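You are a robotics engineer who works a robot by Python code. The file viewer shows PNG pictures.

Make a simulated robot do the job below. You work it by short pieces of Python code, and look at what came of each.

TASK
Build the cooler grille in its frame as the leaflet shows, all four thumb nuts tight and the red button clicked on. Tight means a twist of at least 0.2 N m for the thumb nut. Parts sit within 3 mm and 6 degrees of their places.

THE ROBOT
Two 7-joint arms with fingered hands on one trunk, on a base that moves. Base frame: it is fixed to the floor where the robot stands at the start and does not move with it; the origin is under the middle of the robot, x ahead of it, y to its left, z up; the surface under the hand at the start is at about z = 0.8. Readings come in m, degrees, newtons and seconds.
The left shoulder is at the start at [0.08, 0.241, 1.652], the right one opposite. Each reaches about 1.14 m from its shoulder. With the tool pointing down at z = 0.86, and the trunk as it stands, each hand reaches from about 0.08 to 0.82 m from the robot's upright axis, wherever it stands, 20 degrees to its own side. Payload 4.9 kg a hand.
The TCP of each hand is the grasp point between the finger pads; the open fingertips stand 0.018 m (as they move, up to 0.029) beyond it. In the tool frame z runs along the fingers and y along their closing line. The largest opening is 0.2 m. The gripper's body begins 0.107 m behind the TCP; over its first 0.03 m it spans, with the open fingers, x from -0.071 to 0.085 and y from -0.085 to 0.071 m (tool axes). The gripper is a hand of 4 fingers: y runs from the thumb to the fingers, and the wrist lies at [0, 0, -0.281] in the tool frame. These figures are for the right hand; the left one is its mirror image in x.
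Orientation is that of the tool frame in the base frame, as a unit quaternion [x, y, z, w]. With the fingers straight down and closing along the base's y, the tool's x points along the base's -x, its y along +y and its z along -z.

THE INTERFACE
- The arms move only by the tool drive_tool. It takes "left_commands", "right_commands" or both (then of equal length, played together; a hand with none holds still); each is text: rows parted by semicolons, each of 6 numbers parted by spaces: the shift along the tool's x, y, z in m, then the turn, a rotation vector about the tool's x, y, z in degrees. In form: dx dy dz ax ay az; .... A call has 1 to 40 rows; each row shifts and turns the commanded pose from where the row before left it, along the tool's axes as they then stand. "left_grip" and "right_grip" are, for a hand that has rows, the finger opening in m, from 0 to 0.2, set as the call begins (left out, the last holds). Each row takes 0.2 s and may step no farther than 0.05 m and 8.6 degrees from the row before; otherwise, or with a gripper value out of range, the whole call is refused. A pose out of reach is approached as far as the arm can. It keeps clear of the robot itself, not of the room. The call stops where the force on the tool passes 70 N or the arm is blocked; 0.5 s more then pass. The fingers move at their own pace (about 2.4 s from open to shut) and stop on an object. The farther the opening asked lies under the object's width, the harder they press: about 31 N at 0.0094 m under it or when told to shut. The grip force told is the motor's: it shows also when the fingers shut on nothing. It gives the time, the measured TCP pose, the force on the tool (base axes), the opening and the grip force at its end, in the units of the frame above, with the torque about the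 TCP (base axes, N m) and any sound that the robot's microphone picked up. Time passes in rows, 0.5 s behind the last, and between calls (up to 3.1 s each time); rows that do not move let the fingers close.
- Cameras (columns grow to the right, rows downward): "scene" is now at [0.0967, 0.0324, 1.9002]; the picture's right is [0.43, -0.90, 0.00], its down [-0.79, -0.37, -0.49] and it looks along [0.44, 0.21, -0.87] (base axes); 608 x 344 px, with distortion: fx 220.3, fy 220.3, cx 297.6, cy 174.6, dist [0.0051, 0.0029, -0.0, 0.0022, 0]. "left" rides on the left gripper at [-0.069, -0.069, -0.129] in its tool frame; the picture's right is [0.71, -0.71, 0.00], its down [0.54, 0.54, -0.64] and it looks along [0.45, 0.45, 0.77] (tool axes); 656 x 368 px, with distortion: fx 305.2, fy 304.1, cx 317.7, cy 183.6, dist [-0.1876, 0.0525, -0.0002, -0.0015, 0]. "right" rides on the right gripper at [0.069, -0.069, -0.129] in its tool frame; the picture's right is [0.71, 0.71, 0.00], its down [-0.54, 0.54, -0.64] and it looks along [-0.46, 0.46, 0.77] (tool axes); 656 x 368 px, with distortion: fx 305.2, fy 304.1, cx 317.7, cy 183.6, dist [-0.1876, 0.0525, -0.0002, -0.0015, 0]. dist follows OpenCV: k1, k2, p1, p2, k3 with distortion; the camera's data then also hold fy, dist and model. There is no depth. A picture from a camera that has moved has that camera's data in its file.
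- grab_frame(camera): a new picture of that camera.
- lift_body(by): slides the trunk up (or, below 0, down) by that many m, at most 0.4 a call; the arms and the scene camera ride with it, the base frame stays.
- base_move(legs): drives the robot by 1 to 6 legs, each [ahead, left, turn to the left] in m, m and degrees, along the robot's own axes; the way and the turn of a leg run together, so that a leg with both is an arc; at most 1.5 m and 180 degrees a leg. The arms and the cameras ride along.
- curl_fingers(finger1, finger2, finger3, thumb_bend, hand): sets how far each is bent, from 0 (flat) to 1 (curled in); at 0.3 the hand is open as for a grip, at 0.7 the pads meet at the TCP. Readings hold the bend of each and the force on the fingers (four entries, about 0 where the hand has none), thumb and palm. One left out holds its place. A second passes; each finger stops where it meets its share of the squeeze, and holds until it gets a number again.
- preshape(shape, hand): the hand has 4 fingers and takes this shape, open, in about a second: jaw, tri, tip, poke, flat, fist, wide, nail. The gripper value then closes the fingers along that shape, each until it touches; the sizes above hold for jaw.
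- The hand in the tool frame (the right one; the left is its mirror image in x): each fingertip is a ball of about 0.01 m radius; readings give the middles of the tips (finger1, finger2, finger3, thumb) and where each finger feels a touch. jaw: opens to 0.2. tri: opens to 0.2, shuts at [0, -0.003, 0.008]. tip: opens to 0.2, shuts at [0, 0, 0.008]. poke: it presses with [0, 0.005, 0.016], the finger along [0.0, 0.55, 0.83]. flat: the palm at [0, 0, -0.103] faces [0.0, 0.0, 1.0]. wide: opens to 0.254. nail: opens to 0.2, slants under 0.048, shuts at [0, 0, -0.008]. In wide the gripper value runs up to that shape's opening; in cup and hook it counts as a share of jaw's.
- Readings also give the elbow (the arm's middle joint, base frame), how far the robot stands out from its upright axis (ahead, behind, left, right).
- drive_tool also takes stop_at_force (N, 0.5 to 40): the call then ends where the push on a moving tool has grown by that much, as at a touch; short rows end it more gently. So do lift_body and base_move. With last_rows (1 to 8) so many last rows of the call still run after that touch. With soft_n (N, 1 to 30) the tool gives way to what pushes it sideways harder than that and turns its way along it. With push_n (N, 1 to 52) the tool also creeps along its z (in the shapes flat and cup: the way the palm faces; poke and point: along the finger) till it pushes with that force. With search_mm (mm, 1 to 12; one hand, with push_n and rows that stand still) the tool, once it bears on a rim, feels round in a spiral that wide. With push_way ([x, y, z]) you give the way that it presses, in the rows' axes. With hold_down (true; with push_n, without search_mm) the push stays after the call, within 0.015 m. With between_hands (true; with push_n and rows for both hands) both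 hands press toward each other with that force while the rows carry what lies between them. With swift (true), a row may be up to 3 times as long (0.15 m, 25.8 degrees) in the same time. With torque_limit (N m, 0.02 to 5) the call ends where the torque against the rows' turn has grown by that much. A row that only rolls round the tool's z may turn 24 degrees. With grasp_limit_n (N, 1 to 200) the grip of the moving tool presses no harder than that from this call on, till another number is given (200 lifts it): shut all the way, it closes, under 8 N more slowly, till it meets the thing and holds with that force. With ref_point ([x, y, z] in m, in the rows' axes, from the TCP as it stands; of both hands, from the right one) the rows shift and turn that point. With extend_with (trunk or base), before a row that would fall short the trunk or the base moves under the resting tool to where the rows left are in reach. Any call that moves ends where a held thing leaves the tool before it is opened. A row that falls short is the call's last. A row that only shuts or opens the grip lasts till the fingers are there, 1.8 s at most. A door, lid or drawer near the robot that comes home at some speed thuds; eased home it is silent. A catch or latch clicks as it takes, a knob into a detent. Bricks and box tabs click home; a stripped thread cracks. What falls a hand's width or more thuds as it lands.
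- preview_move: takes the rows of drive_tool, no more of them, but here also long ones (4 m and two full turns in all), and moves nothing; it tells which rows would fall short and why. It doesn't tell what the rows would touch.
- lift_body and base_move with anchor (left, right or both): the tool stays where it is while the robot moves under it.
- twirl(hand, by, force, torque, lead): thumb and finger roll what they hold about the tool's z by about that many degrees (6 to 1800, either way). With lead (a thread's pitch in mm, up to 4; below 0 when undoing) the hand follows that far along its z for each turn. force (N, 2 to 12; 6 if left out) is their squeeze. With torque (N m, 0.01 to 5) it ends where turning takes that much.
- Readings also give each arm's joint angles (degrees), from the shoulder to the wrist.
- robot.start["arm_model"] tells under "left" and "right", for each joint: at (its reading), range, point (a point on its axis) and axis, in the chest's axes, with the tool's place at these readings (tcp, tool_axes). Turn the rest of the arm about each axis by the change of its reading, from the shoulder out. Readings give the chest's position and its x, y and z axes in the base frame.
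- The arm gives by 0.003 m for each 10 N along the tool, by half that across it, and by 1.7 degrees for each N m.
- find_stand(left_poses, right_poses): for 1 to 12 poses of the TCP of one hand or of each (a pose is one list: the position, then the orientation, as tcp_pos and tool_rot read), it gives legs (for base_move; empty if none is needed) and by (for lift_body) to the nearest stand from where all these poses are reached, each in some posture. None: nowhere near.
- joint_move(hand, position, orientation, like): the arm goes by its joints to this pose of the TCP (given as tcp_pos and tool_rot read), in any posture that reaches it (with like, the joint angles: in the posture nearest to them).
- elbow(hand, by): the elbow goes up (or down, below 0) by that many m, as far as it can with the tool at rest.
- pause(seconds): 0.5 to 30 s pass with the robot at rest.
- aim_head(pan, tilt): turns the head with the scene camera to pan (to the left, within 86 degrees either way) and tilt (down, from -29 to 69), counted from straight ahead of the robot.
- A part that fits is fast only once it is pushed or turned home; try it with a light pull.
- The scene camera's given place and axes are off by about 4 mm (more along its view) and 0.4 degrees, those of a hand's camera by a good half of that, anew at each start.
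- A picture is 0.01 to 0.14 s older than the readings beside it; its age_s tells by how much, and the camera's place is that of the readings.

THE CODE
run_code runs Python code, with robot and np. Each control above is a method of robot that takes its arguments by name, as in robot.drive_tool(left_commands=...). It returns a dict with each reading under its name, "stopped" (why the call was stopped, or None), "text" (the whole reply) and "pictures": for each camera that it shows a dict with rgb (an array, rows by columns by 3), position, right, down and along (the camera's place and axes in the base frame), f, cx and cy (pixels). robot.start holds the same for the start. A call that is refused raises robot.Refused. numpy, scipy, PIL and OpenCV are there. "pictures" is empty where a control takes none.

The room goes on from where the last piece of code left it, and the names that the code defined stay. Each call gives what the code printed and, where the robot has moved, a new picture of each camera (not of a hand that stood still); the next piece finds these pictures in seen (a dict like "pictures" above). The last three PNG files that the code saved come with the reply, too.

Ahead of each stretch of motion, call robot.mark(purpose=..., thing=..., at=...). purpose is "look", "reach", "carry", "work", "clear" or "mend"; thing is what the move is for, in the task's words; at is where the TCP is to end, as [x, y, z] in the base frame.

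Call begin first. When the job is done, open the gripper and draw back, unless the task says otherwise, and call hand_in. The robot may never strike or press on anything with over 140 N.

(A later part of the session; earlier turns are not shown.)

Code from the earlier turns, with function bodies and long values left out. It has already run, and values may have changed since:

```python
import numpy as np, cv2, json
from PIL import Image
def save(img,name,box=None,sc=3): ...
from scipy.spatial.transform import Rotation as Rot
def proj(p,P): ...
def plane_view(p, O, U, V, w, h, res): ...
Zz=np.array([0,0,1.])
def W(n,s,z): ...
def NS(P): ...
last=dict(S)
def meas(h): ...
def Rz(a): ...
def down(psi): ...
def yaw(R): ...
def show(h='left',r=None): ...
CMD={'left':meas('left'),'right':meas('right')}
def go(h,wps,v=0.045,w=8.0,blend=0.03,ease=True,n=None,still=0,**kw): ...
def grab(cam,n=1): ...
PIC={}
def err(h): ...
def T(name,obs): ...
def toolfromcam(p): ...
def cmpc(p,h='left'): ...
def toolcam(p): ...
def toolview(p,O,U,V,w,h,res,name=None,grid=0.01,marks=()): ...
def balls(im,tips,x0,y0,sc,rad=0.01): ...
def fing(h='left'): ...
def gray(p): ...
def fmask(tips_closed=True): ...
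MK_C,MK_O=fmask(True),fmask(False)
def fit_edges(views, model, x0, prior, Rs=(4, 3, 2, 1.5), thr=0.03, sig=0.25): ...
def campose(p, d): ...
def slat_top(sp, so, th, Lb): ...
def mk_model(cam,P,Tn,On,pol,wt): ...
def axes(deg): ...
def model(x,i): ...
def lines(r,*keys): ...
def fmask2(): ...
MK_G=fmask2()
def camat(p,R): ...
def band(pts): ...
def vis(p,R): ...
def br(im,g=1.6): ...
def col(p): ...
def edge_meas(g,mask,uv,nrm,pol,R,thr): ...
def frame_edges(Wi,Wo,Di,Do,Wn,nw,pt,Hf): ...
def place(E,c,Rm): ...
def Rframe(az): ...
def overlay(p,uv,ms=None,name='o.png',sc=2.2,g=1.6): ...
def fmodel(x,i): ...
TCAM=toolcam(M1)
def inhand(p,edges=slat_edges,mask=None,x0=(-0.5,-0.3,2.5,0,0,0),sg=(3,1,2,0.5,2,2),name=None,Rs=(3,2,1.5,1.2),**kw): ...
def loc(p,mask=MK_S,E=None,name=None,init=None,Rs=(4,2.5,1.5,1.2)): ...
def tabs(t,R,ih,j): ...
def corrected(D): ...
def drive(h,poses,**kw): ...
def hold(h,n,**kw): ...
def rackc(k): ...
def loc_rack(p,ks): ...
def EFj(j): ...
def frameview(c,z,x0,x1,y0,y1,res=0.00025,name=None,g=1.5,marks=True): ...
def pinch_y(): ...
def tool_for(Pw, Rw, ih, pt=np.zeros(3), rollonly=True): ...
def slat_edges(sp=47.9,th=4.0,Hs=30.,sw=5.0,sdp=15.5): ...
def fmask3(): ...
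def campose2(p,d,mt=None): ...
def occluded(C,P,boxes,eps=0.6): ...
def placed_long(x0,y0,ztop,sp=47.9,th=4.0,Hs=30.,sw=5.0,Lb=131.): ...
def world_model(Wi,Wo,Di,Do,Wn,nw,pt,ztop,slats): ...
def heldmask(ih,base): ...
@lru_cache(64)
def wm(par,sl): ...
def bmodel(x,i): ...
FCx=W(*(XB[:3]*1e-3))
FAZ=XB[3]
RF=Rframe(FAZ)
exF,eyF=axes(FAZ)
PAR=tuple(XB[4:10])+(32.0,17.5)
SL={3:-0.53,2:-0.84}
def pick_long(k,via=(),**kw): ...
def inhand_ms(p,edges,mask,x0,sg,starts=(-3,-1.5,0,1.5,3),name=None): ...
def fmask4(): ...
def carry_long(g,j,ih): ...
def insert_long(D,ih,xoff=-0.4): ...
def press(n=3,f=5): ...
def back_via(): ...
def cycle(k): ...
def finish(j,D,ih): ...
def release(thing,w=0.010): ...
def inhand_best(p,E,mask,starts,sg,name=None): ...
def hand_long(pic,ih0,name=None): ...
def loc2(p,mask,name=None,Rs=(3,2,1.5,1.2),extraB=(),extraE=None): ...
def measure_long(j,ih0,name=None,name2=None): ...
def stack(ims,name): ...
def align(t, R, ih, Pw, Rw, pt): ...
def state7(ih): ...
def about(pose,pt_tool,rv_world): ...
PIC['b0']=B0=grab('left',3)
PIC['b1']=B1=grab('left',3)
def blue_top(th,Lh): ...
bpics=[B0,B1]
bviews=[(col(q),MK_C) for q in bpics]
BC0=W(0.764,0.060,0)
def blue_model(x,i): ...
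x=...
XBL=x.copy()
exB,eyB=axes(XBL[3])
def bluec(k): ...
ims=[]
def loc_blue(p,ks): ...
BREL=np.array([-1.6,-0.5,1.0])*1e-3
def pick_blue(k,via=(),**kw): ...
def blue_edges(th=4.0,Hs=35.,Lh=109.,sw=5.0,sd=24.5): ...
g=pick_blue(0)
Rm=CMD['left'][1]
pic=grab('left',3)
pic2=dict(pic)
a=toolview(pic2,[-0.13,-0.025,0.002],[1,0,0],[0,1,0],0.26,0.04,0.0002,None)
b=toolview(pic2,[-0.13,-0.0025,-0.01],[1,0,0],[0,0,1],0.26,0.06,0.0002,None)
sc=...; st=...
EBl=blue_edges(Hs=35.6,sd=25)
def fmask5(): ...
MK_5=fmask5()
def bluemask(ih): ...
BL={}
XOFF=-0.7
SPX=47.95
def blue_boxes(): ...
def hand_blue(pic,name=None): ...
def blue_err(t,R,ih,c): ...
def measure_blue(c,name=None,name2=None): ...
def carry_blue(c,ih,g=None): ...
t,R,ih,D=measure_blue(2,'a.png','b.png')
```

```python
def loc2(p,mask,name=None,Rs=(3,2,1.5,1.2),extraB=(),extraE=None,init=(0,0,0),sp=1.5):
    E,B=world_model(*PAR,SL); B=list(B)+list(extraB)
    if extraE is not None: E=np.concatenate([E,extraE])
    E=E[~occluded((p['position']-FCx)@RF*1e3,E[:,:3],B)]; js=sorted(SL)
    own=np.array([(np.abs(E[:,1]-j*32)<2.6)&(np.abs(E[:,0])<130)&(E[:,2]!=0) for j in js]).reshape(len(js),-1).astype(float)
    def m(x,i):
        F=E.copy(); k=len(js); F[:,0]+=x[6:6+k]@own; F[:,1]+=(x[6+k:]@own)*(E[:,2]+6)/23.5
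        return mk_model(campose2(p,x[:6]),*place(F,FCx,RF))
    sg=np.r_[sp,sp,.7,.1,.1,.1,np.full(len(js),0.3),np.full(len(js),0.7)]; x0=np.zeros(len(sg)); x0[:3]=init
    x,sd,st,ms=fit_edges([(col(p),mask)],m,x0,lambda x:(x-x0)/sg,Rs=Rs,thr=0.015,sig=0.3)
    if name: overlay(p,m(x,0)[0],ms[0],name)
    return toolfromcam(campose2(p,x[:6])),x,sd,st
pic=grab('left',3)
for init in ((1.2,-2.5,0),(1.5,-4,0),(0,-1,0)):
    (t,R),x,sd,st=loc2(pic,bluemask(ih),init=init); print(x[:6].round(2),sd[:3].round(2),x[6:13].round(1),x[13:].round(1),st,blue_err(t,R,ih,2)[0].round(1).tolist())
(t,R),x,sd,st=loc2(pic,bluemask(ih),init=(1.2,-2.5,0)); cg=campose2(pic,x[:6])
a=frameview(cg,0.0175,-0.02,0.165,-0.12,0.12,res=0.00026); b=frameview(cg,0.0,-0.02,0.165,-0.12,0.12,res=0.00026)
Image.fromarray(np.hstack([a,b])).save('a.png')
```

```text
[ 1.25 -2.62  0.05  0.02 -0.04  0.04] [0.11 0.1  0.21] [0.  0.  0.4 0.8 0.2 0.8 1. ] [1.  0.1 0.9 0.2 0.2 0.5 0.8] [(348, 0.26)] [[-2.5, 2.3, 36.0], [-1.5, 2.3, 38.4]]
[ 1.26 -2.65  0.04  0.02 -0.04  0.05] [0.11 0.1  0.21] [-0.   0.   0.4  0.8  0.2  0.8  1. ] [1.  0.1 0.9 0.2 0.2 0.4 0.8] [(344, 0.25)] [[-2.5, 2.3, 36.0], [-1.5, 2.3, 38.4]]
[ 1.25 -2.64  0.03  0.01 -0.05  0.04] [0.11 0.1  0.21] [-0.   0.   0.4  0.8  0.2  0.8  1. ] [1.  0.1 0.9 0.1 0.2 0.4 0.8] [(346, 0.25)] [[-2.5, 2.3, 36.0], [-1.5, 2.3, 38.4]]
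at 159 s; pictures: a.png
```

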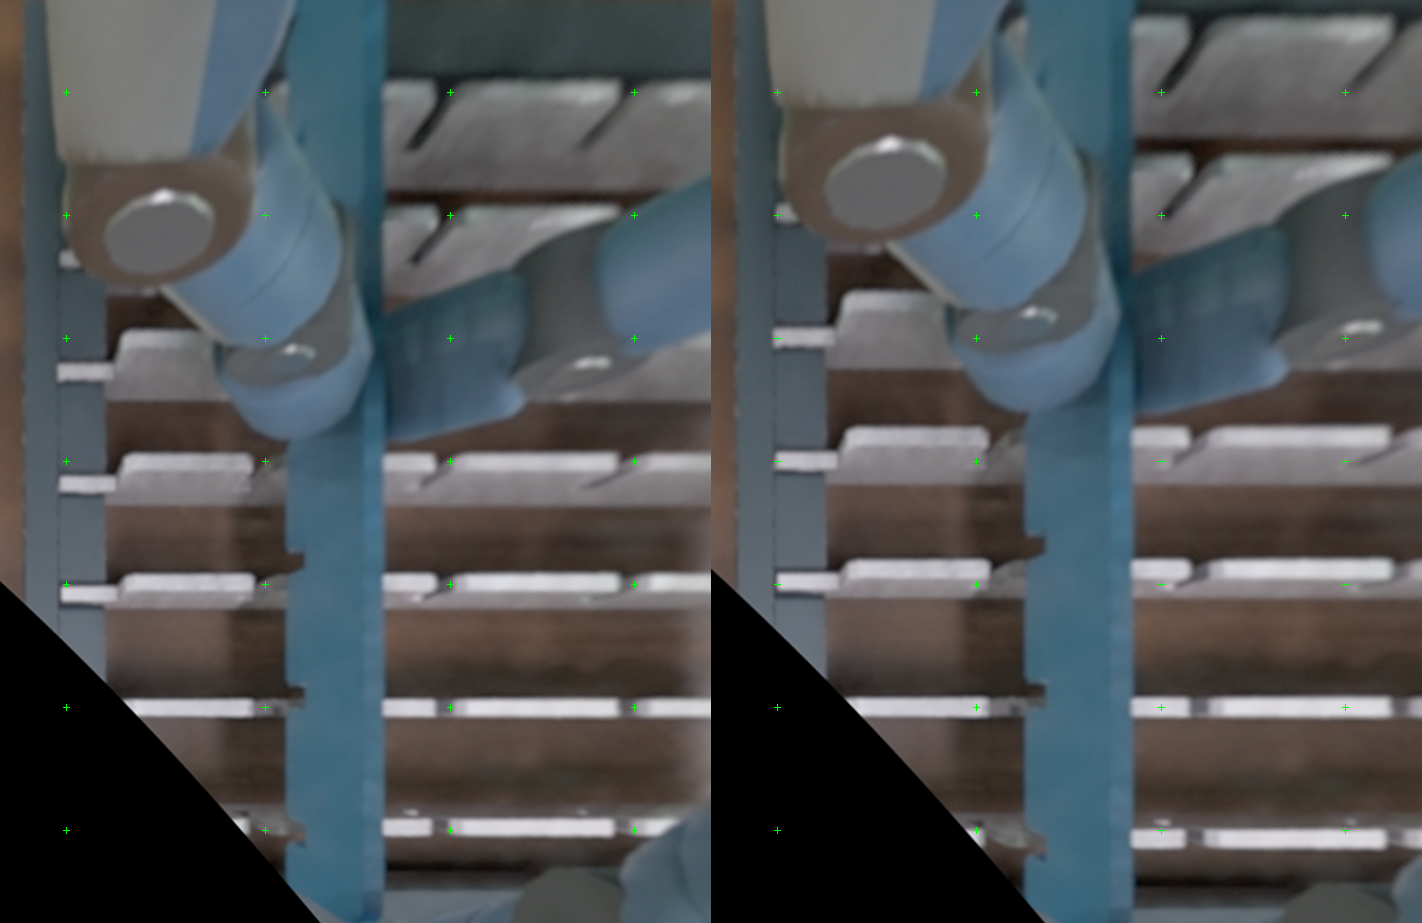

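```python
def placed_long(x0,y0,ztop,sp=47.95,th=4.0,Hs=30.,sw=5.0,Lb=131.):
    E=[]
    for a in np.arange(-123,124,6.0):
        if np.min(np.abs(a-np.arange(-2,3)*sp))>6:
            E.append((x0+a,y0+th/2,ztop,1,0,0,0,1,0,0,0.5)); E.append((x0+a,y0-th/2,ztop,1,0,0,0,-1,0,-1,0.4))
        E.append((x0+a,y0-th/2,ztop-Hs,1,0,0,0,-1,0,0,0.3))
    for j in range(-2,3):
        for sg in (-1,1):
            for z in (8,12): E.append((x0+j*sp+sg*sw/2,y0-th/2,ztop-z,0,0,1,sg,0,0,1,0.5))
            for d in (-0.6,0.6): E.append((x0+j*sp+sg*3.1,y0+d,ztop,0,1,0,sg,0,0,1,0.9))
    return np.array(E,float)
def measure_blue(c,name=None,name2=None,pic=None):
    pic=grab('left',3) if pic is None else pic
    ih,sc,st=hand_blue(pic,name); print('in hand',ih.round(2),sc,st)
    (t,R),x,sd,st=loc2(pic,bluemask(ih),name2,extraB=blue_boxes(),init=(1.0,-2.8,0)); print('frame fit',x[:6].round(2),x[6:13].round(1),x[13:].round(1),st,'true-cmd',(NS(t-CMD['left'][0])*1e3).round(1))
    D,lean=blue_err(t,R,ih,c); D[:,0]-=np.mean([SL[j] for j in sorted(SL)]+x[6:13])-XOFF; D[:,1]-=0.5*x[13:].mean()
    print(D.round(2).tolist(),'lean',round(lean,1)); return t,R,ih,D
def insert_blue(D,ih):
    p,R=CMD['left']; m=D.mean(0)*1e-3; dyaw=np.degrees((D[1,0]-D[0,0])/192.); dp=0.7*(D[1,2]-D[0,2])/192.
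    Q=Rz(-dyaw)@Rot.from_rotvec(exF*dp).as_matrix()
    if (Q@eyF)[2]*dp>0: Q=Rz(-dyaw)@Rot.from_rotvec(-exF*dp).as_matrix()
    b=R@(ih[:3]*1e-3+np.array([0,0,0.025]))
    p=p+b-Q@b-exF*m[0]-eyF*m[1]; R=Q@R
    r=go('left',[(p-Zz*max(m[2]-0.029,0.001),R),(p-Zz*(m[2]-0.001),R)],v=0.005,blend=0.002,ease=False,stop_at_force=5)
    show(); fing(); s=1e3*(m[2]-(p[2]-meas('left')[0][2])); print('left to go',round(s,1),'mm; turned',round(-dyaw,2),round(np.degrees(dp),2))
    return s
t,R,ih,D=measure_blue(2,pic=pic)
s=insert_blue(D,ih); t,R,ih,D=measure_blue(2,None,'a.png')
```

```text
in hand [-2.48 -1.21 -1.59  0.79  0.29 -0.04] 63.4 [(73, 0.23)]
frame fit [ 1.45 -2.52  1.03  0.    0.28  0.07] [0.7 0.7 0.3 0.7 0.3 0.3 1.1] [ 0.6 -0.   0.8  0.2  0.2  0.7  0.8] [(468, 0.39)] true-cmd [ 2.1 -2.2  2.5]
[[-3.08, 2.1, 37.74], [-2.01, 2.09, 38.98]] lean 0.2
left t 161.5 stop stopped in row 8 (left hand): the force on the tool changed by as much as was asked; the commanded pose now lies on the row's line, as far along as the tool got p [0.7257 0.9532 0.8589] ns [0.9148 0.7735 0.8589] yaw -166.2 z [ 0.002 -0.014 -1.   ] F [0.2, -0.5, 1.1] T [-0.01, 0.0, -0.02] w 0.0 g 31.6 j [57.9, 16.7, 19.2, 72.9, -4.6, -89.1, -119.5] elb [0.556 0.57  1.194]
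w 0.0 g 31.6 bend [0.24, 0.71, 0.24, 0.7] ff [1.8, 29.6, 1.5, 0.1, 30.2, 0.0] tips [[-0.1192, -0.0001, 0.0047], [0.0006, 0.0076, 0.007], [0.1182, -0.0004, 0.0052], [-0.0003, -0.0081, 0.007]] {'left_touch': [[-0.11, 0.0, 0.0048], [0.0, 0.0023, 0.0071], [0.1096, 0.0, 0.0041], [0.0004, -0.0021, 0.0069]]}
left to go 9.6 mm; turned -0.32 0.26
in hand [-2.01 -1.78 -2.49  0.01 -0.92  0.59] 64.2 [(77, 0.15)]
frame fit [ 0.87 -2.89  0.18 -0.09 -0.08 -0.  ] [-0.1  0.1 -0.2  0.7  0.4  0.6  0.9] [ 0.7  0.1  0.1  0.2  0.  -0.3  0.1] [(447, 0.31)] true-cmd [ 1.8 -2.   0.4]
[[2.28, 0.02, 9.48], [-0.81, -0.02, 7.25]] lean -0.7
at 162 s; pictures: scene, left, a.png
```

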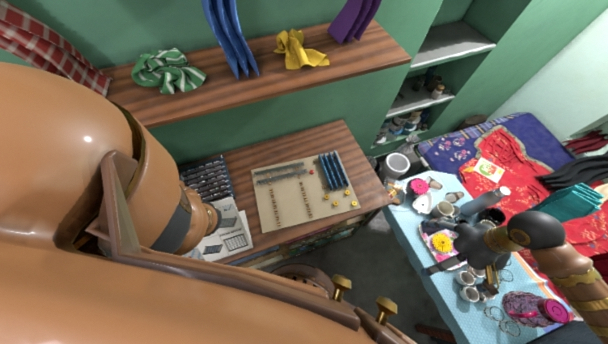

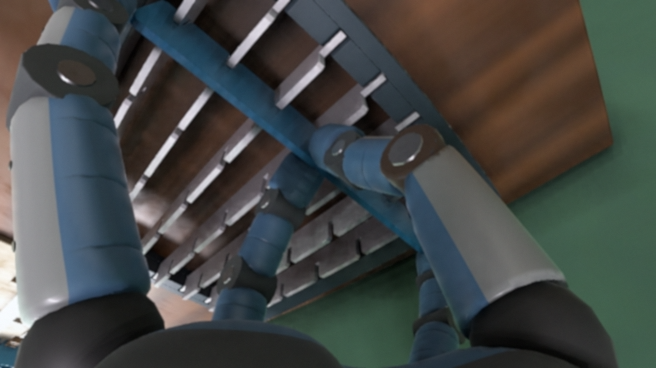

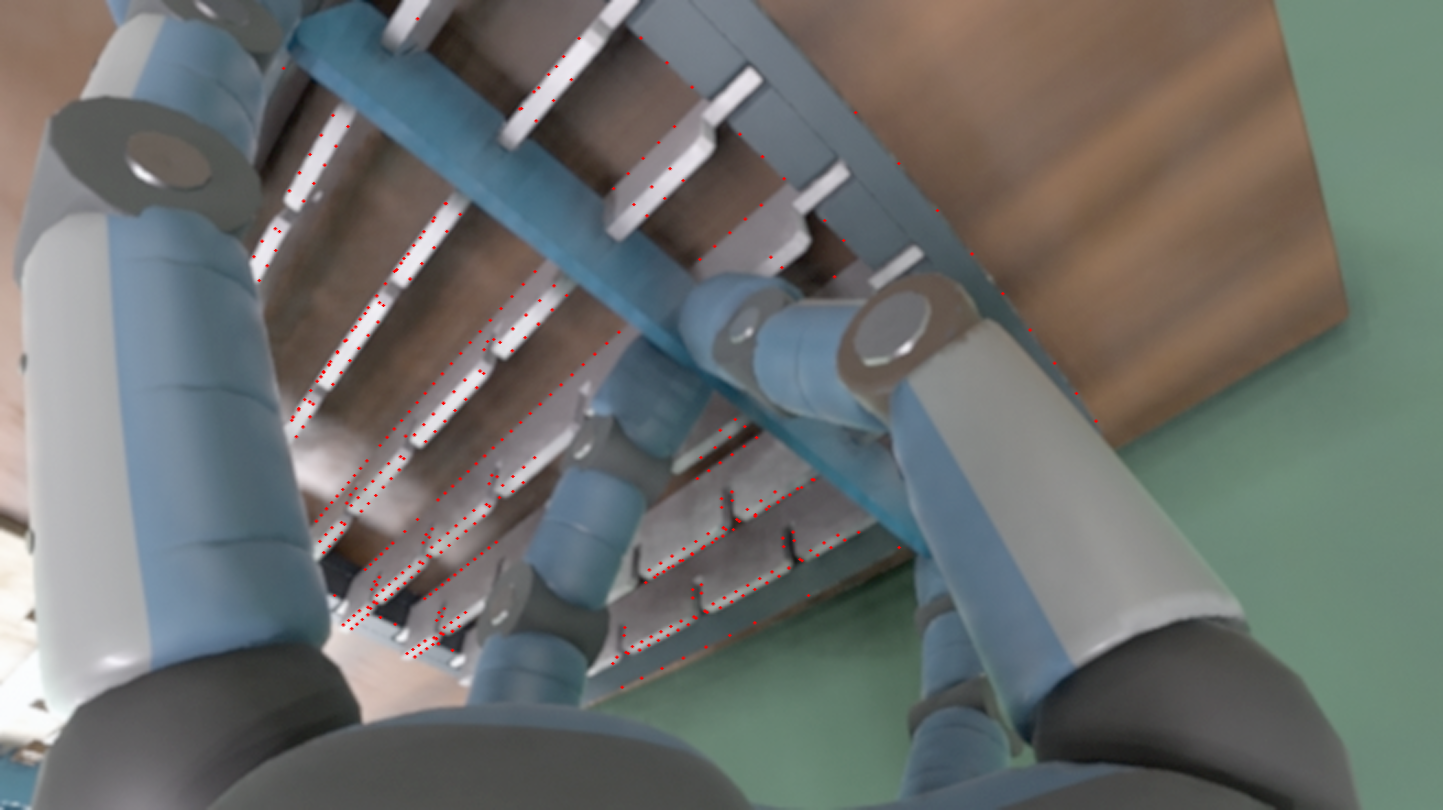

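```python
p,R=CMD['left']; robot.mark(purpose='clear',thing='blue cross slat 1',at=list(p+Zz*0.025))
r=go('left',[(p+Zz*0.001,R)],n=1,still=2,left_grip=0.010); fing(); lines(r)
r=go('left',[(p+Zz*0.024,R)],v=0.02); show(); fing()
def placed_blue_fit(pic,c,mask=MK_C,name=None):
    (t,R),x,sd,st=loc2(pic,mask|band([(0.012,0.01),(-0.012,0.075)]),extraB=blue_boxes(),init=(1.0,-2.8,0)); cam=campose2(pic,x[:6])
    xc=c*SPX+np.mean([SL[j] for j in sorted(SL)]+x[6:13])
    E=[]
    for a in np.arange(-104,105,4.0):
        E.append((xc-2,a,0,0,1,0,-1,0,0,0,1)); E.append((xc+2,a,0,0,1,0,1,0,0,0,0.6))
    E=np.array(E,float); best=None
    def m(x,i):
        F=E.copy(); F[:,2]=x[0]+(x[1]-x[0])*(E[:,1]+96)/192; return mk_model(cam,*place(F,FCx,RF))
    for z0 in (24,27,30,33,36):
        y,sd,st,ms=fit_edges([(col(pic),mask)],m,[z0,z0],lambda y:(y-z0)/10,Rs=(2.5,1.5),thr=0.015,sig=0.3)
        q,n,ok,wt=ms[0]; sc=np.exp(-(((m(y,0)[0]-q)*n).sum(1)/0.5)**2)[ok].sum()
        if best is None or sc>best[0]: best=(sc,y,st,ms)
    if name: overlay(pic,m(best[1],0)[0],best[3][0],name,g=1.4)
    print('blue top over the frame, front/back',best[1].round(1),round(best[0],1),best[2]); return best[1],cam
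pic=grab('left',3); zz,cam=placed_blue_fit(pic,2,name='a.png')
```

```text
w 0.0096 g 0.0 bend [0.0, 0.68, 0.0, 0.68] ff [0.0, 0.0, 0.1, 0.0, 0.1, 0.0] tips [[-0.1446, 0.0002, -0.0121], [-0.0006, 0.0134, 0.0081], [0.1432, 0.0001, -0.0108], [-0.0005, -0.0155, 0.0083]] {}
[]
left t 164.0 stop None p [0.7245 0.9533 0.8829] ns [0.9137 0.7739 0.8829] yaw -166.2 z [ 0.004 -0.014 -1.   ] F [-0.1, -0.3, 0.3] T [-0.01, -0.02, -0.02] w 0.0101 g 0.0 j [57.6, 16.3, 19.1, 76.8, -4.4, -92.4, -119.5] elb [0.552 0.571 1.188]
w 0.0101 g 0.0 bend [0.0, 0.68, 0.0, 0.68] ff [0.1, 0.1, 0.0, 0.0, 0.0, 0.1] tips [[-0.1434, 0.0003, -0.0095], [0.0004, 0.0149, 0.0082], [0.146, -0.0004, -0.013], [-0.0005, -0.0155, 0.0083]] {}
blue top over the frame, front/back [25.5 27.8] 54.5 [(67, 0.13)]
at 164 s; pictures: scene, left, a.png
```

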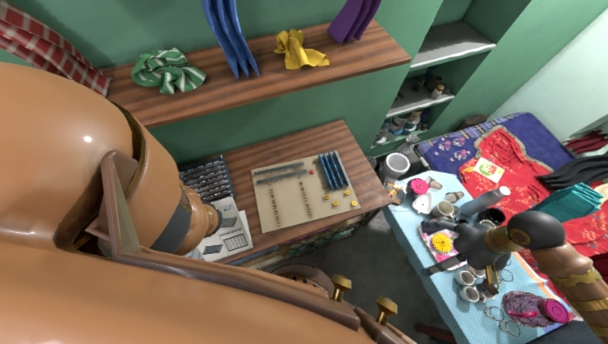

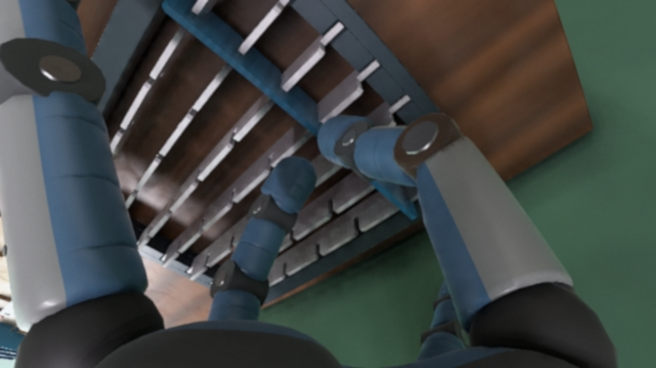

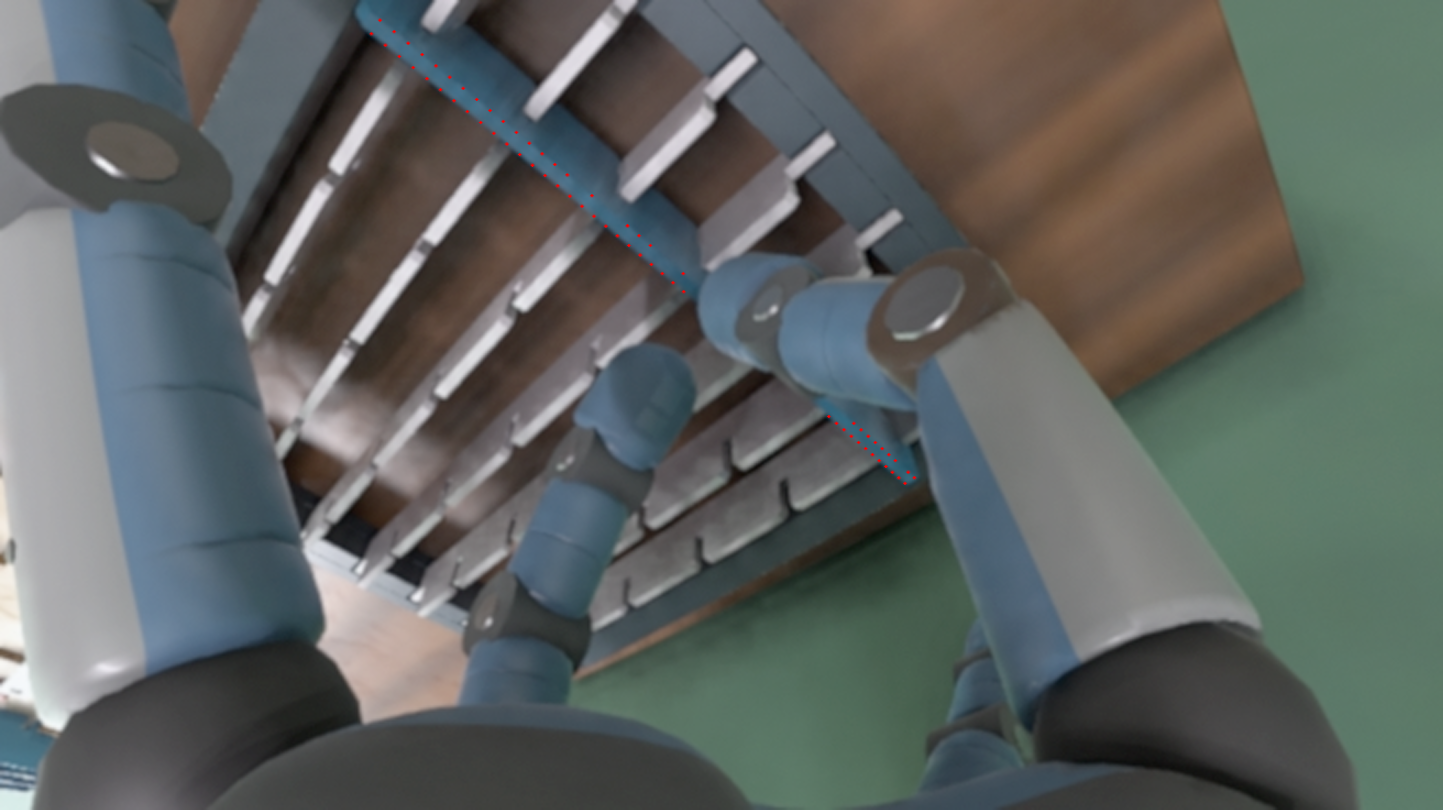

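```python
BL[2]=2*SPX+XOFF
def press_blue(p,R,f=8):
    q=np.r_[(p+R[:,1]*0.0145)[:2],0.8735]
    robot.mark(purpose='work',thing='blue cross slat',at=list(q-Zz*0.006))
    r=go('left',[(q+Zz*0.002,R),(q,R)],v=0.02,blend=0.002,ease=False)
    r=go('left',[(q-Zz*0.014,R)],v=0.002,ease=False,stop_at_force=f); show(); fing(); lines(r)
p,R=CMD['left']; press_blue(p,R)
pic=grab('left',3); (t,R_),x,sd,st=loc2(pic,MK_C|band([(-0.003,0.01),(-0.03,0.06)]),extraB=blue_boxes(),init=(1.0,-2.8,0)); print(NS(t).round(4),x[:6].round(2),st)
save(br(pic['rgb'],1.3),'a.png',(120,0,500,260),3.5)
```

```text
left t 166.6 stop stopped in row 7 (left hand): the force on the tool changed by as much as was asked; the commanded pose now lies on the row's line, as far along as the tool got p [0.7292 0.9396 0.8682] ns [0.9153 0.7595 0.8682] yaw -166.2 z [ 0.001 -0.012 -1.   ] F [0.0, 0.9, 4.6] T [0.06, 0.05, 0.0] w 0.0102 g 0.0 j [56.6, 15.8, 18.7, 75.4, -4.3, -90.8, -117.9] elb [0.551 0.566 1.187]
w 0.0102 g 0.0 bend [0.0, 0.68, 0.0, 0.68] ff [0.0, 0.1, 0.0, 0.0, 3.7, 0.0] tips [[-0.1436, 0.0008, -0.0106], [0.0004, 0.0149, 0.0082], [0.146, -0.0004, -0.013], [0.0006, -0.0137, 0.0074]] {'left_touch': [None, None, None, [-0.0002, -0.0167, 0.019]]}
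["stopped in row 7 (left hand): the force on the tool changed by as much as was asked; the commanded pose now lies on the row's line, as far along as the tool got"]
[0.9159 0.758  0.8702] [ 1.93 -2.56  1.03  0.03  0.19  0.06] [(477, 0.32)]
at 167 s; pictures: scene, left, a.png
```

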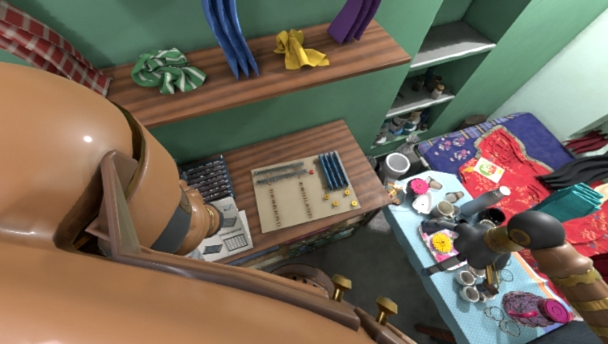

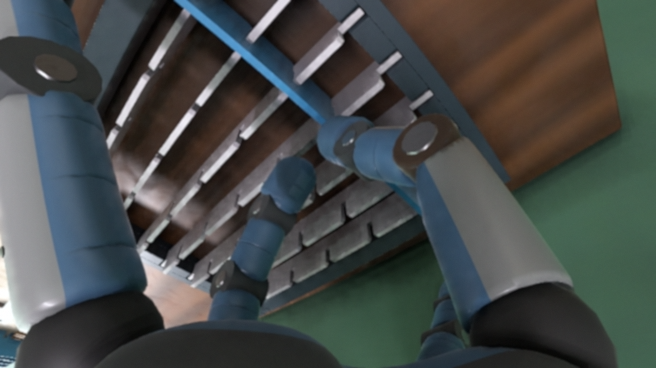

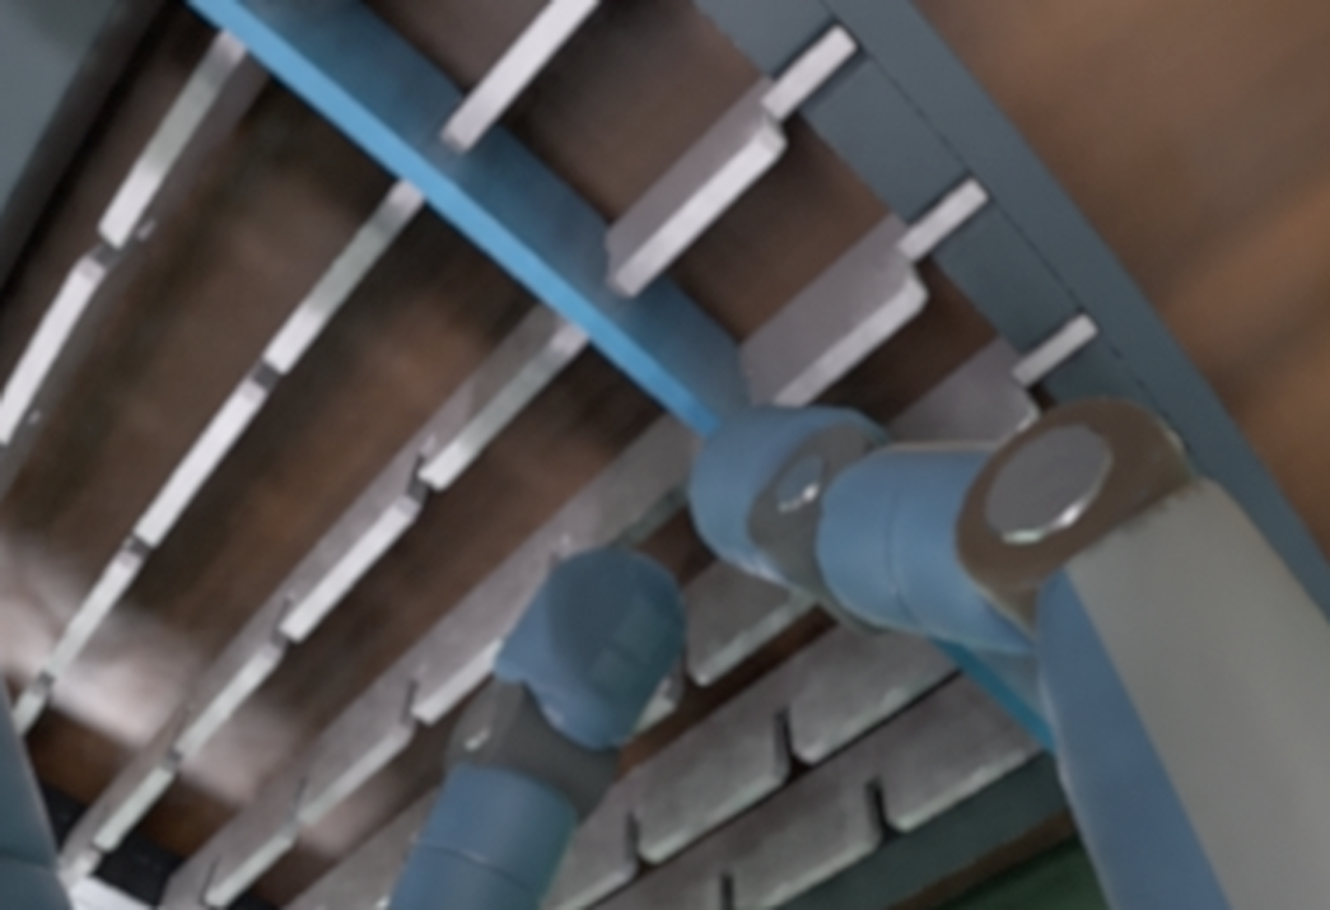

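```python
def blue_back():
    p,R=CMD['left']; return [(np.r_[p[:2],0.895]-exF*0.005,R),(W(0.89,0.38,0.91),R)]
def blue_cycle(k):
    c=2-k
    g=pick_blue(k,blue_back())
    carry_blue(c,np.array([-2.0,-1.0,-0.3,0.5,0,0]),g); return measure_blue(c,'a.png')
BREL=np.array([-1.2,-0.5,2.0])*1e-3
t,R,ih,D=blue_cycle(1)
```

```text
w 0.0112 g 0.0 bend [0.0, 0.68, 0.0, 0.68] ff [0.1, 0.0, 0.1, 0.0, 0.0, 0.0] tips [[-0.1436, 0.0008, -0.0106], [0.0004, 0.0149, 0.0082], [0.146, -0.0004, -0.013], [0.0001, -0.0152, 0.0076]] {}
rack fit [-0.04  0.57  0.34  0.04 -0.02 -0.  ] [(122, 0.09)] true-cmd [-1.2  1.6 -0.2] 0.22
left t 174.6 stop None p [0.7377 0.1949 0.8478] ns [0.7624 0.0306 0.8478] yaw -173.1 z [ 0.002  0.    -1.   ] F [-0.5, 0.0, -1.4] T [0.0, 0.01, 0.01] w 0.0026 g 31.0 j [0.2, 21.4, -12.6, 64.3, 4.6, -85.1, -39.1] elb [0.533 0.374 1.205]
w 0.0026 g 31.0 bend [0.13, 0.71, 0.13, 0.69] ff [0.1, 26.9, 0.0, 0.1, 27.0, 0.0] tips [[-0.134, -0.0003, -0.0032], [-0.0001, 0.0076, 0.0075], [0.1351, -0.0001, -0.0052], [-0.0002, -0.0081, 0.0076]] {'left_touch': [None, [0.0003, 0.0024, 0.0076], None, [0.0004, -0.0021, 0.0074]]}
left t 179.4 stop None p [0.7398 0.9039 0.8873] ns [0.9179 0.7224 0.8873] yaw -165.9 z [ 0.003 -0.006 -1.   ] F [0.5, 0.0, -1.2] T [0.03, 0.03, 0.0] w 0.0026 g 30.9 j [52.1, 13.5, 18.7, 81.0, -3.9, -93.8, -113.5] elb [0.539 0.552 1.178]
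w 0.0026 g 30.9 bend [0.23, 0.71, 0.24, 0.69] ff [0.3, 26.9, 1.3, 0.0, 27.0, 0.0] tips [[-0.1189, 0.0007, 0.0044], [-0.0001, 0.0076, 0.0075], [0.1182, 0.0004, 0.0051], [0.0001, -0.0081, 0.0064]] {'left_touch': [[-0.1101, 0.0006, 0.0042], [-0.0002, 0.0024, 0.0067], [0.1098, 0.0002, 0.0079], [-0.0002, -0.0022, 0.0068]]}
in hand [-1.73 -1.44 -0.74  0.36 -0.95  0.14] 63.1 [(74, 0.22)]
frame fit [ 0.95 -2.95  0.54  0.01  0.16  0.03] [0.2 0.7 0.2 0.4 1.5 0.4 0.2] [0.4 0.  0.3 0.3 0.3 0.4 0.6] [(482, 0.36)] true-cmd [ 1.  -2.4  0.7]
[[-2.57, 0.71, 37.66], [-2.56, 0.69, 34.82]] lean 0.3
at 179 s; pictures: scene, left, a.png
```

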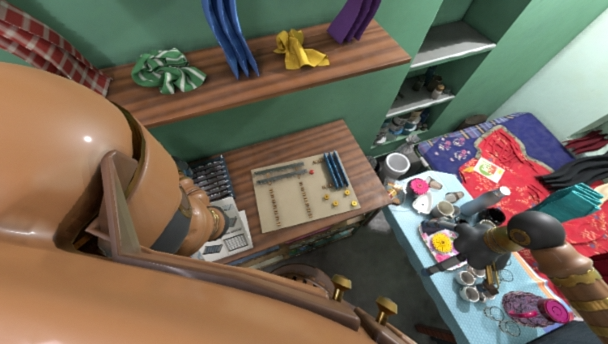

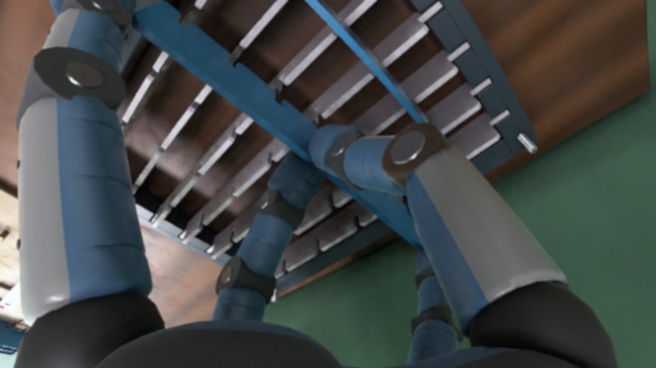

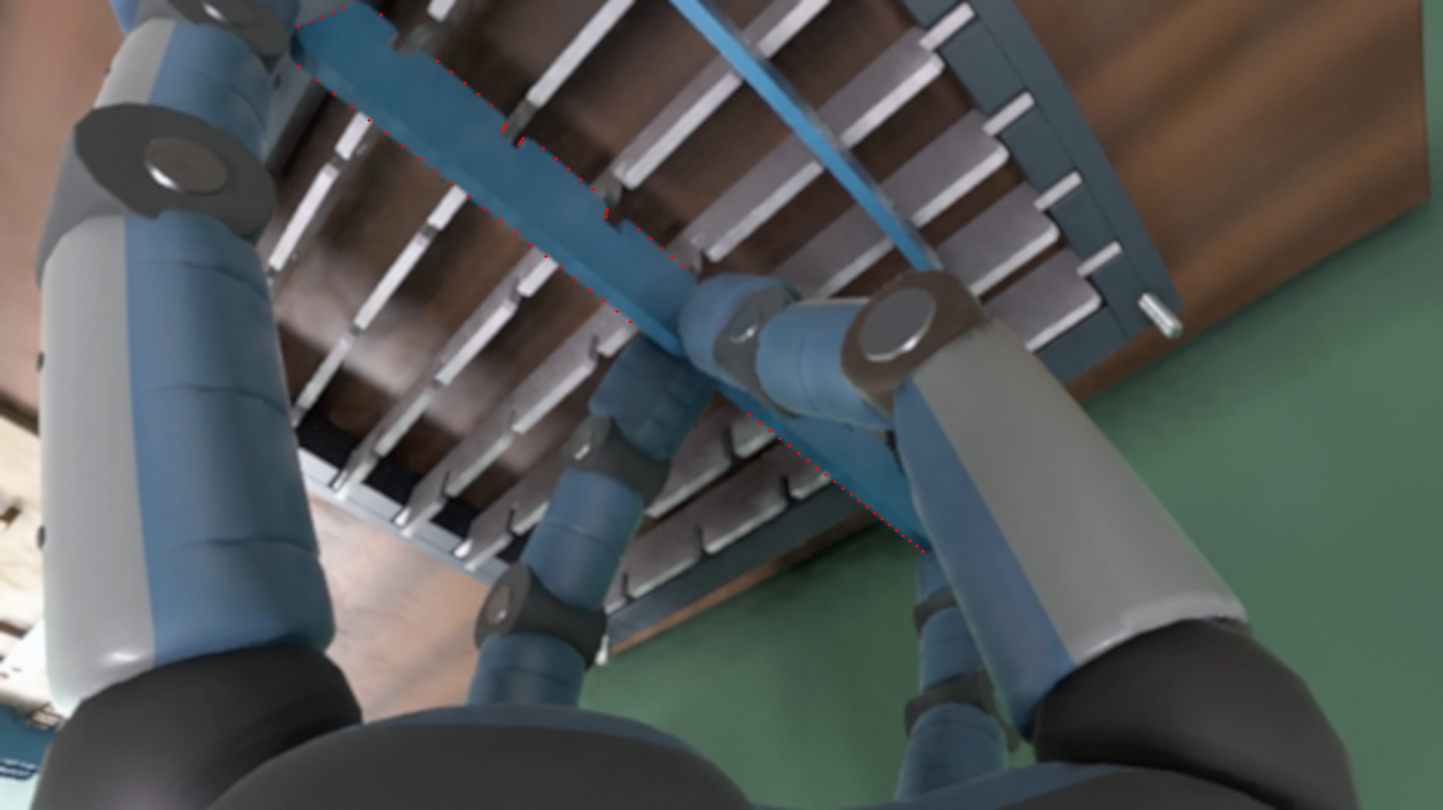

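```python
def finish_blue(c,D,ih):
    s=insert_blue(D,ih)
    if s>12: print('not deep enough'); return False
    p,R=CMD['left']; robot.mark(purpose='work',thing='blue cross slat %d'%(3-c),at=list(np.r_[(p+R[:,1]*0.0145)[:2],0.868]))
    r=go('left',[(p+Zz*0.001,R)],n=1,still=1,left_grip=0.010); fing(); lines(r)
    q=np.r_[(p+R[:,1]*0.0155)[:2],0.8745]
    r=go('left',[(np.r_[p[:2],0.878],R),(q+Zz*0.003,R),(q,R)],v=0.015,blend=0.004,ease=False)
    pic=grab('left',2); save(br(pic['rgb'],1.3),'b.png',(120,0,500,260),2.5)
    r=go('left',[(q-Zz*0.012,R)],v=0.003,ease=False,stop_at_force=8); show(); fing(); lines(r)
    z=meas('left')[0][2]; ok=0.8645<z<0.8705 and last['left_finger forces'][4]>1
    if ok: BL[c]=c*SPX+XOFF
    return ok
ok=finish_blue(1,D,ih); print(ok)
```

```text
left t 181.7 stop stopped in row 8 (left hand): the force on the tool changed by as much as was asked; the commanded pose now lies on the row's line, as far along as the tool got p [0.7383 0.9066 0.8593] ns [0.917  0.7253 0.8593] yaw -166.0 z [ 0.009 -0.007 -1.   ] F [0.8, -0.5, 0.4] T [-0.02, 0.03, 0.01] w 0.0028 g 30.9 j [52.6, 13.7, 18.9, 76.7, -3.7, -89.4, -114.0] elb [0.54  0.553 1.182]
w 0.0028 g 30.9 bend [0.23, 0.71, 0.24, 0.69] ff [0.5, 28.4, 1.1, 0.1, 28.1, 0.0] tips [[-0.1189, 0.0007, 0.0044], [-0.0001, 0.0076, 0.0075], [0.1182, 0.0004, 0.0051], [0.0001, -0.0081, 0.0064]] {'left_touch': [[-0.1103, -0.0009, 0.0055], [-0.0003, 0.0018, 0.0063], [0.1105, -0.0001, 0.0078], [-0.0005, -0.0021, 0.0067]]}
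left to go 7.3 mm; turned -0.0 -0.59
w 0.0086 g 0.1 bend [0.23, 0.7, 0.24, 0.68] ff [0.0, 0.0, 0.0, 0.0, 0.1, 0.0] tips [[-0.1189, 0.0007, 0.0044], [-0.0001, 0.011, 0.0076], [0.1189, 0.0, 0.0065], [0.0001, -0.0118, 0.0076]] {}
[]
left t 185.3 stop stopped in row 5 (left hand): the force on the tool changed by as much as was asked; the commanded pose now lies on the row's line, as far along as the tool got p [0.7432 0.8913 0.8684] ns [0.9185 0.7093 0.8684] yaw -165.9 z [ 0.01  -0.003 -1.   ] F [0.0, -1.1, 3.6] T [0.05, 0.03, 0.0] w 0.009 g 0.1 j [51.2, 12.8, 18.4, 79.2, -3.4, -90.9, -112.2] elb [0.537 0.548 1.181]
w 0.009 g 0.1 bend [0.0, 0.68, 0.0, 0.68] ff [0.0, 0.0, 0.0, 0.0, 3.9, 0.1] tips [[-0.1465, -0.0004, -0.0132], [-0.0002, 0.0147, 0.0084], [0.1461, 0.0006, -0.0133], [-0.0004, -0.0139, 0.0079]] {'left_touch': [None, None, None, [-0.0046, -0.015, 0.0194]]}
["stopped in row 5 (left hand): the force on the tool changed by as much as was asked; the commanded pose now lies on the row's line, as far along as the tool got"]
True
at 185 s; pictures: scene, left, b.png
```

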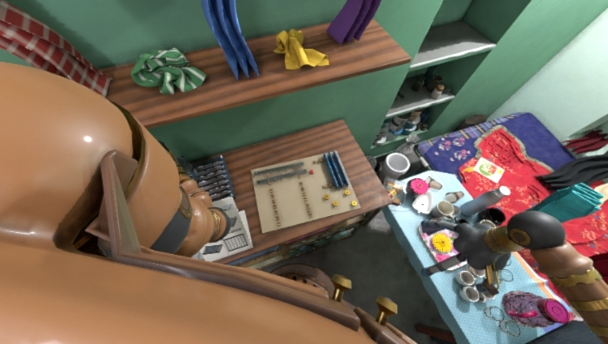

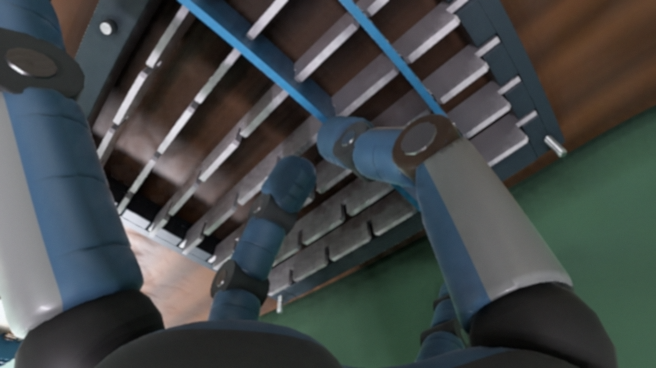

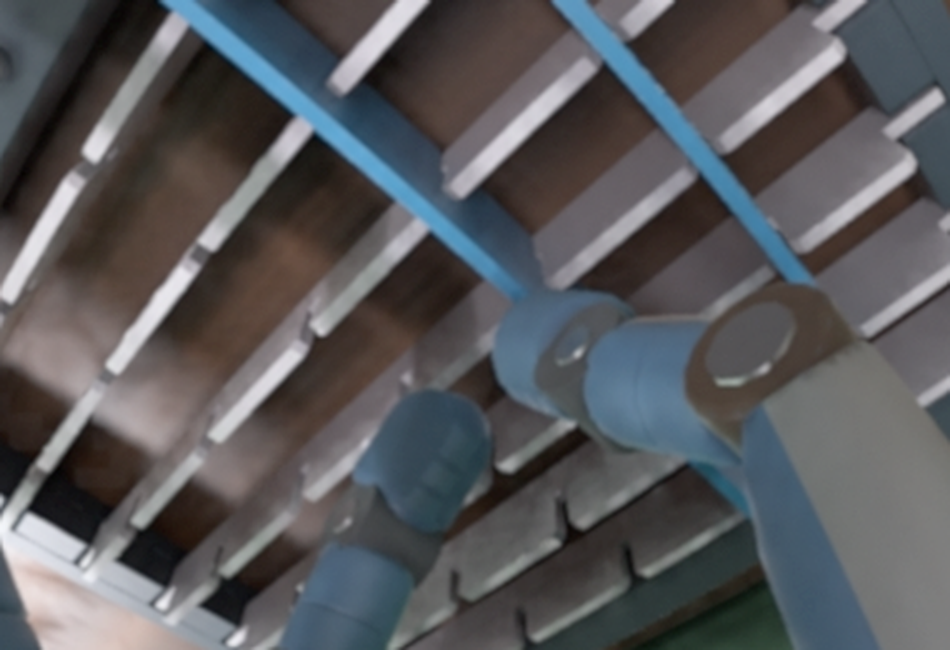

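```python
def carry_blue(c,ih,g=None):
    tg,Rf=tool_for(FCx+exF*((c*SPX+XOFF)*1e-3+0.0024)-eyF*0.001+Zz*0.025,down(FAZ-180),ih,np.array([0,0,0.0356]))
    robot.mark(purpose='carry',thing='blue cross slat %d'%(3-c),at=list(tg-Zz*0.027))
    Rm=CMD['left'][1]; pre=[] if g is None else [(g+Zz*0.03,Rm),(g+Zz*0.06+exB*0.005,Rm)]
    r=go('left',pre+[(W(0.89,0.36,0.912),Rf),(tg-exF*0.02+Zz*0.02,Rf),(tg,Rf)],v=0.045,blend=0.03)
    show(); fing(); assert not r['stopped'],r['stopped']
    assert min(last['left_finger forces'][1],last['left_finger forces'][4])>5,'lost'
def hand_blue(pic,name=None):
    y=pinch_y()-0.7
    return inhand_best(pic,EBl,MK_5,[(dx,y,-0.5,0,0,0) for dx in (-4,-2,0)]+[(-2,y,-0.5,0,pt,0) for pt in (-1,1)],(3,0.7,1.5,1,0.4,0.5),name)
t,R,ih,D=blue_cycle(2)
if np.abs(D[:,:2]).max()<3.5 and abs(ih[5])<1 and abs(ih[4])<1.5:
    ok=finish_blue(0,D,ih); print(ok)
```

```text
w 0.0093 g 0.0 bend [0.0, 0.68, 0.0, 0.68] ff [0.0, 0.1, 0.1, 0.1, 0.0, 0.1] tips [[-0.1465, -0.0004, -0.0132], [-0.0002, 0.0147, 0.0084], [0.1461, 0.0006, -0.0133], [0.0003, -0.0151, 0.0082]] {}
rack fit [-0.25  0.43  0.21  0.04  0.01  0.05] [(82, 0.12)] true-cmd [-3.2  1.1 -0.9] 0.1
left t 193.2 stop None p [0.7424 0.1646 0.8487] ns [0.7604 0.     0.8487] yaw -173.0 z [-0.     0.002 -1.   ] F [-0.5, -1.0, 0.1] T [-0.01, 0.01, -0.03] w 0.0006 g 30.5 j [-2.8, 25.3, -11.8, 58.3, 5.1, -83.1, -37.2] elb [0.542 0.348 1.22 ]
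w 0.0006 g 30.5 bend [0.14, 0.7, 0.14, 0.71] ff [0.0, 29.6, 0.1, 0.0, 29.5, 0.1] tips [[-0.1321, -0.0006, -0.002], [-0.0006, 0.0085, 0.0063], [0.1321, 0.0003, -0.0023], [0.0003, -0.0063, 0.0071]] {'left_touch': [None, [0.0004, 0.0031, 0.0066], None, [-0.0002, -0.0012, 0.0068]]}
left t 198.0 stop None p [0.75   0.8591 0.8846] ns [0.9182 0.6764 0.8846] yaw -166.0 z [ 0.001 -0.006 -1.   ] F [0.2, 0.3, -0.2] T [0.0, 0.02, 0.03] w 0.0005 g 31.1 j [48.1, 11.6, 17.5, 83.0, -2.9, -94.1, -108.5] elb [0.526 0.541 1.178]
w 0.0005 g 31.1 bend [0.23, 0.7, 0.25, 0.71] ff [1.7, 29.6, 1.0, 0.0, 29.3, 0.0] tips [[-0.119, -0.0002, 0.005], [-0.0006, 0.0085, 0.0063], [0.119, 0.0002, 0.0051], [0.0003, -0.0063, 0.0071]] {'left_touch': [[-0.1121, 0.0004, 0.007], [-0.0007, 0.0033, 0.0078], [0.1088, 0.0003, 0.0036], [-0.0003, -0.0015, 0.0066]]}
in hand [-3.7  -0.78 -1.96  0.99  0.94  0.15] 66.5 [(79, 0.24)]
frame fit [ 0.69 -3.5   1.22 -0.01 -0.23 -0.02] [ 0.5  0.2 -0.2  0.2 -1.1 -0.6 -0.2] [ 0.3 -0.2  0.1  0.   0.   0.   0.2] [(494, 0.34)] true-cmd [ 1.5 -3.1 -1.5]
[[-0.47, -0.74, 31.39], [-0.8, -0.8, 36.06]] lean 0.7
left t 200.1 stop stopped in row 7 (left hand): the force on the tool changed by as much as was asked; the commanded pose now lies on the row's line, as far along as the tool got p [0.7523 0.8602 0.8578] ns [0.9206 0.677  0.8578] yaw -165.9 z [-0.016 -0.014 -1.   ] F [-0.2, -0.1, 0.1] T [-0.01, 0.04, 0.0] w 0.0007 g 30.8 j [48.5, 12.9, 17.5, 77.8, -3.6, -91.3, -108.6] elb [0.534 0.54  1.179]
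w 0.0007 g 30.8 bend [0.23, 0.71, 0.25, 0.71] ff [1.7, 31.0, 1.1, 0.1, 30.2, 0.0] tips [[-0.1201, 0.0, 0.0059], [-0.0006, 0.0085, 0.0063], [0.119, 0.0002, 0.0051], [0.0003, -0.0063, 0.0071]] {'left_touch': [[-0.1113, 0.0004, 0.0065], [-0.0007, 0.004, 0.0066], [0.1089, 0.0004, 0.0041], [-0.0004, -0.0009, 0.0074]]}
left to go 4.8 mm; turned 0.1 0.97
w 0.0098 g 0.0 bend [0.02, 0.68, 0.0, 0.68] ff [0.0, 0.1, 0.0, 0.0, 0.1, 0.0] tips [[-0.1373, -0.0003, -0.0057], [-0.0001, 0.0134, 0.0081], [0.1432, -0.0001, -0.0097], [-0.0004, -0.014, 0.0075]] {}
[]
left t 204.4 stop stopped in row 5 (left hand): the force on the tool changed by as much as was asked; the commanded pose now lies on the row's line, as far along as the tool got p [0.7556 0.8454 0.8676] ns [0.9207 0.6618 0.8676] yaw -165.9 z [-0.017 -0.01  -1.   ] F [-1.1, 1.1, 4.5] T [0.04, 0.02, 0.02] w 0.0097 g 0.1 j [47.1, 12.2, 16.9, 80.0, -3.3, -92.7, -106.8] elb [0.531 0.539 1.179]
w 0.0097 g 0.1 bend [0.0, 0.68, 0.0, 0.68] ff [0.1, 0.0, 0.1, 0.0, 3.8, 0.0] tips [[-0.146, -0.0002, -0.0133], [-0.0001, 0.0134, 0.0081], [0.1463, -0.0003, -0.0129], [0.0003, -0.0134, 0.0077]] {'left_touch': [None, None, None, [0.0058, -0.0158, 0.0187]]}
["stopped in row 5 (left hand): the force on the tool changed by as much as was asked; the commanded pose now lies on the row's line, as far along as the tool got"]
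True
at 204 s; pictures: scene, left, a.png, b.png
```

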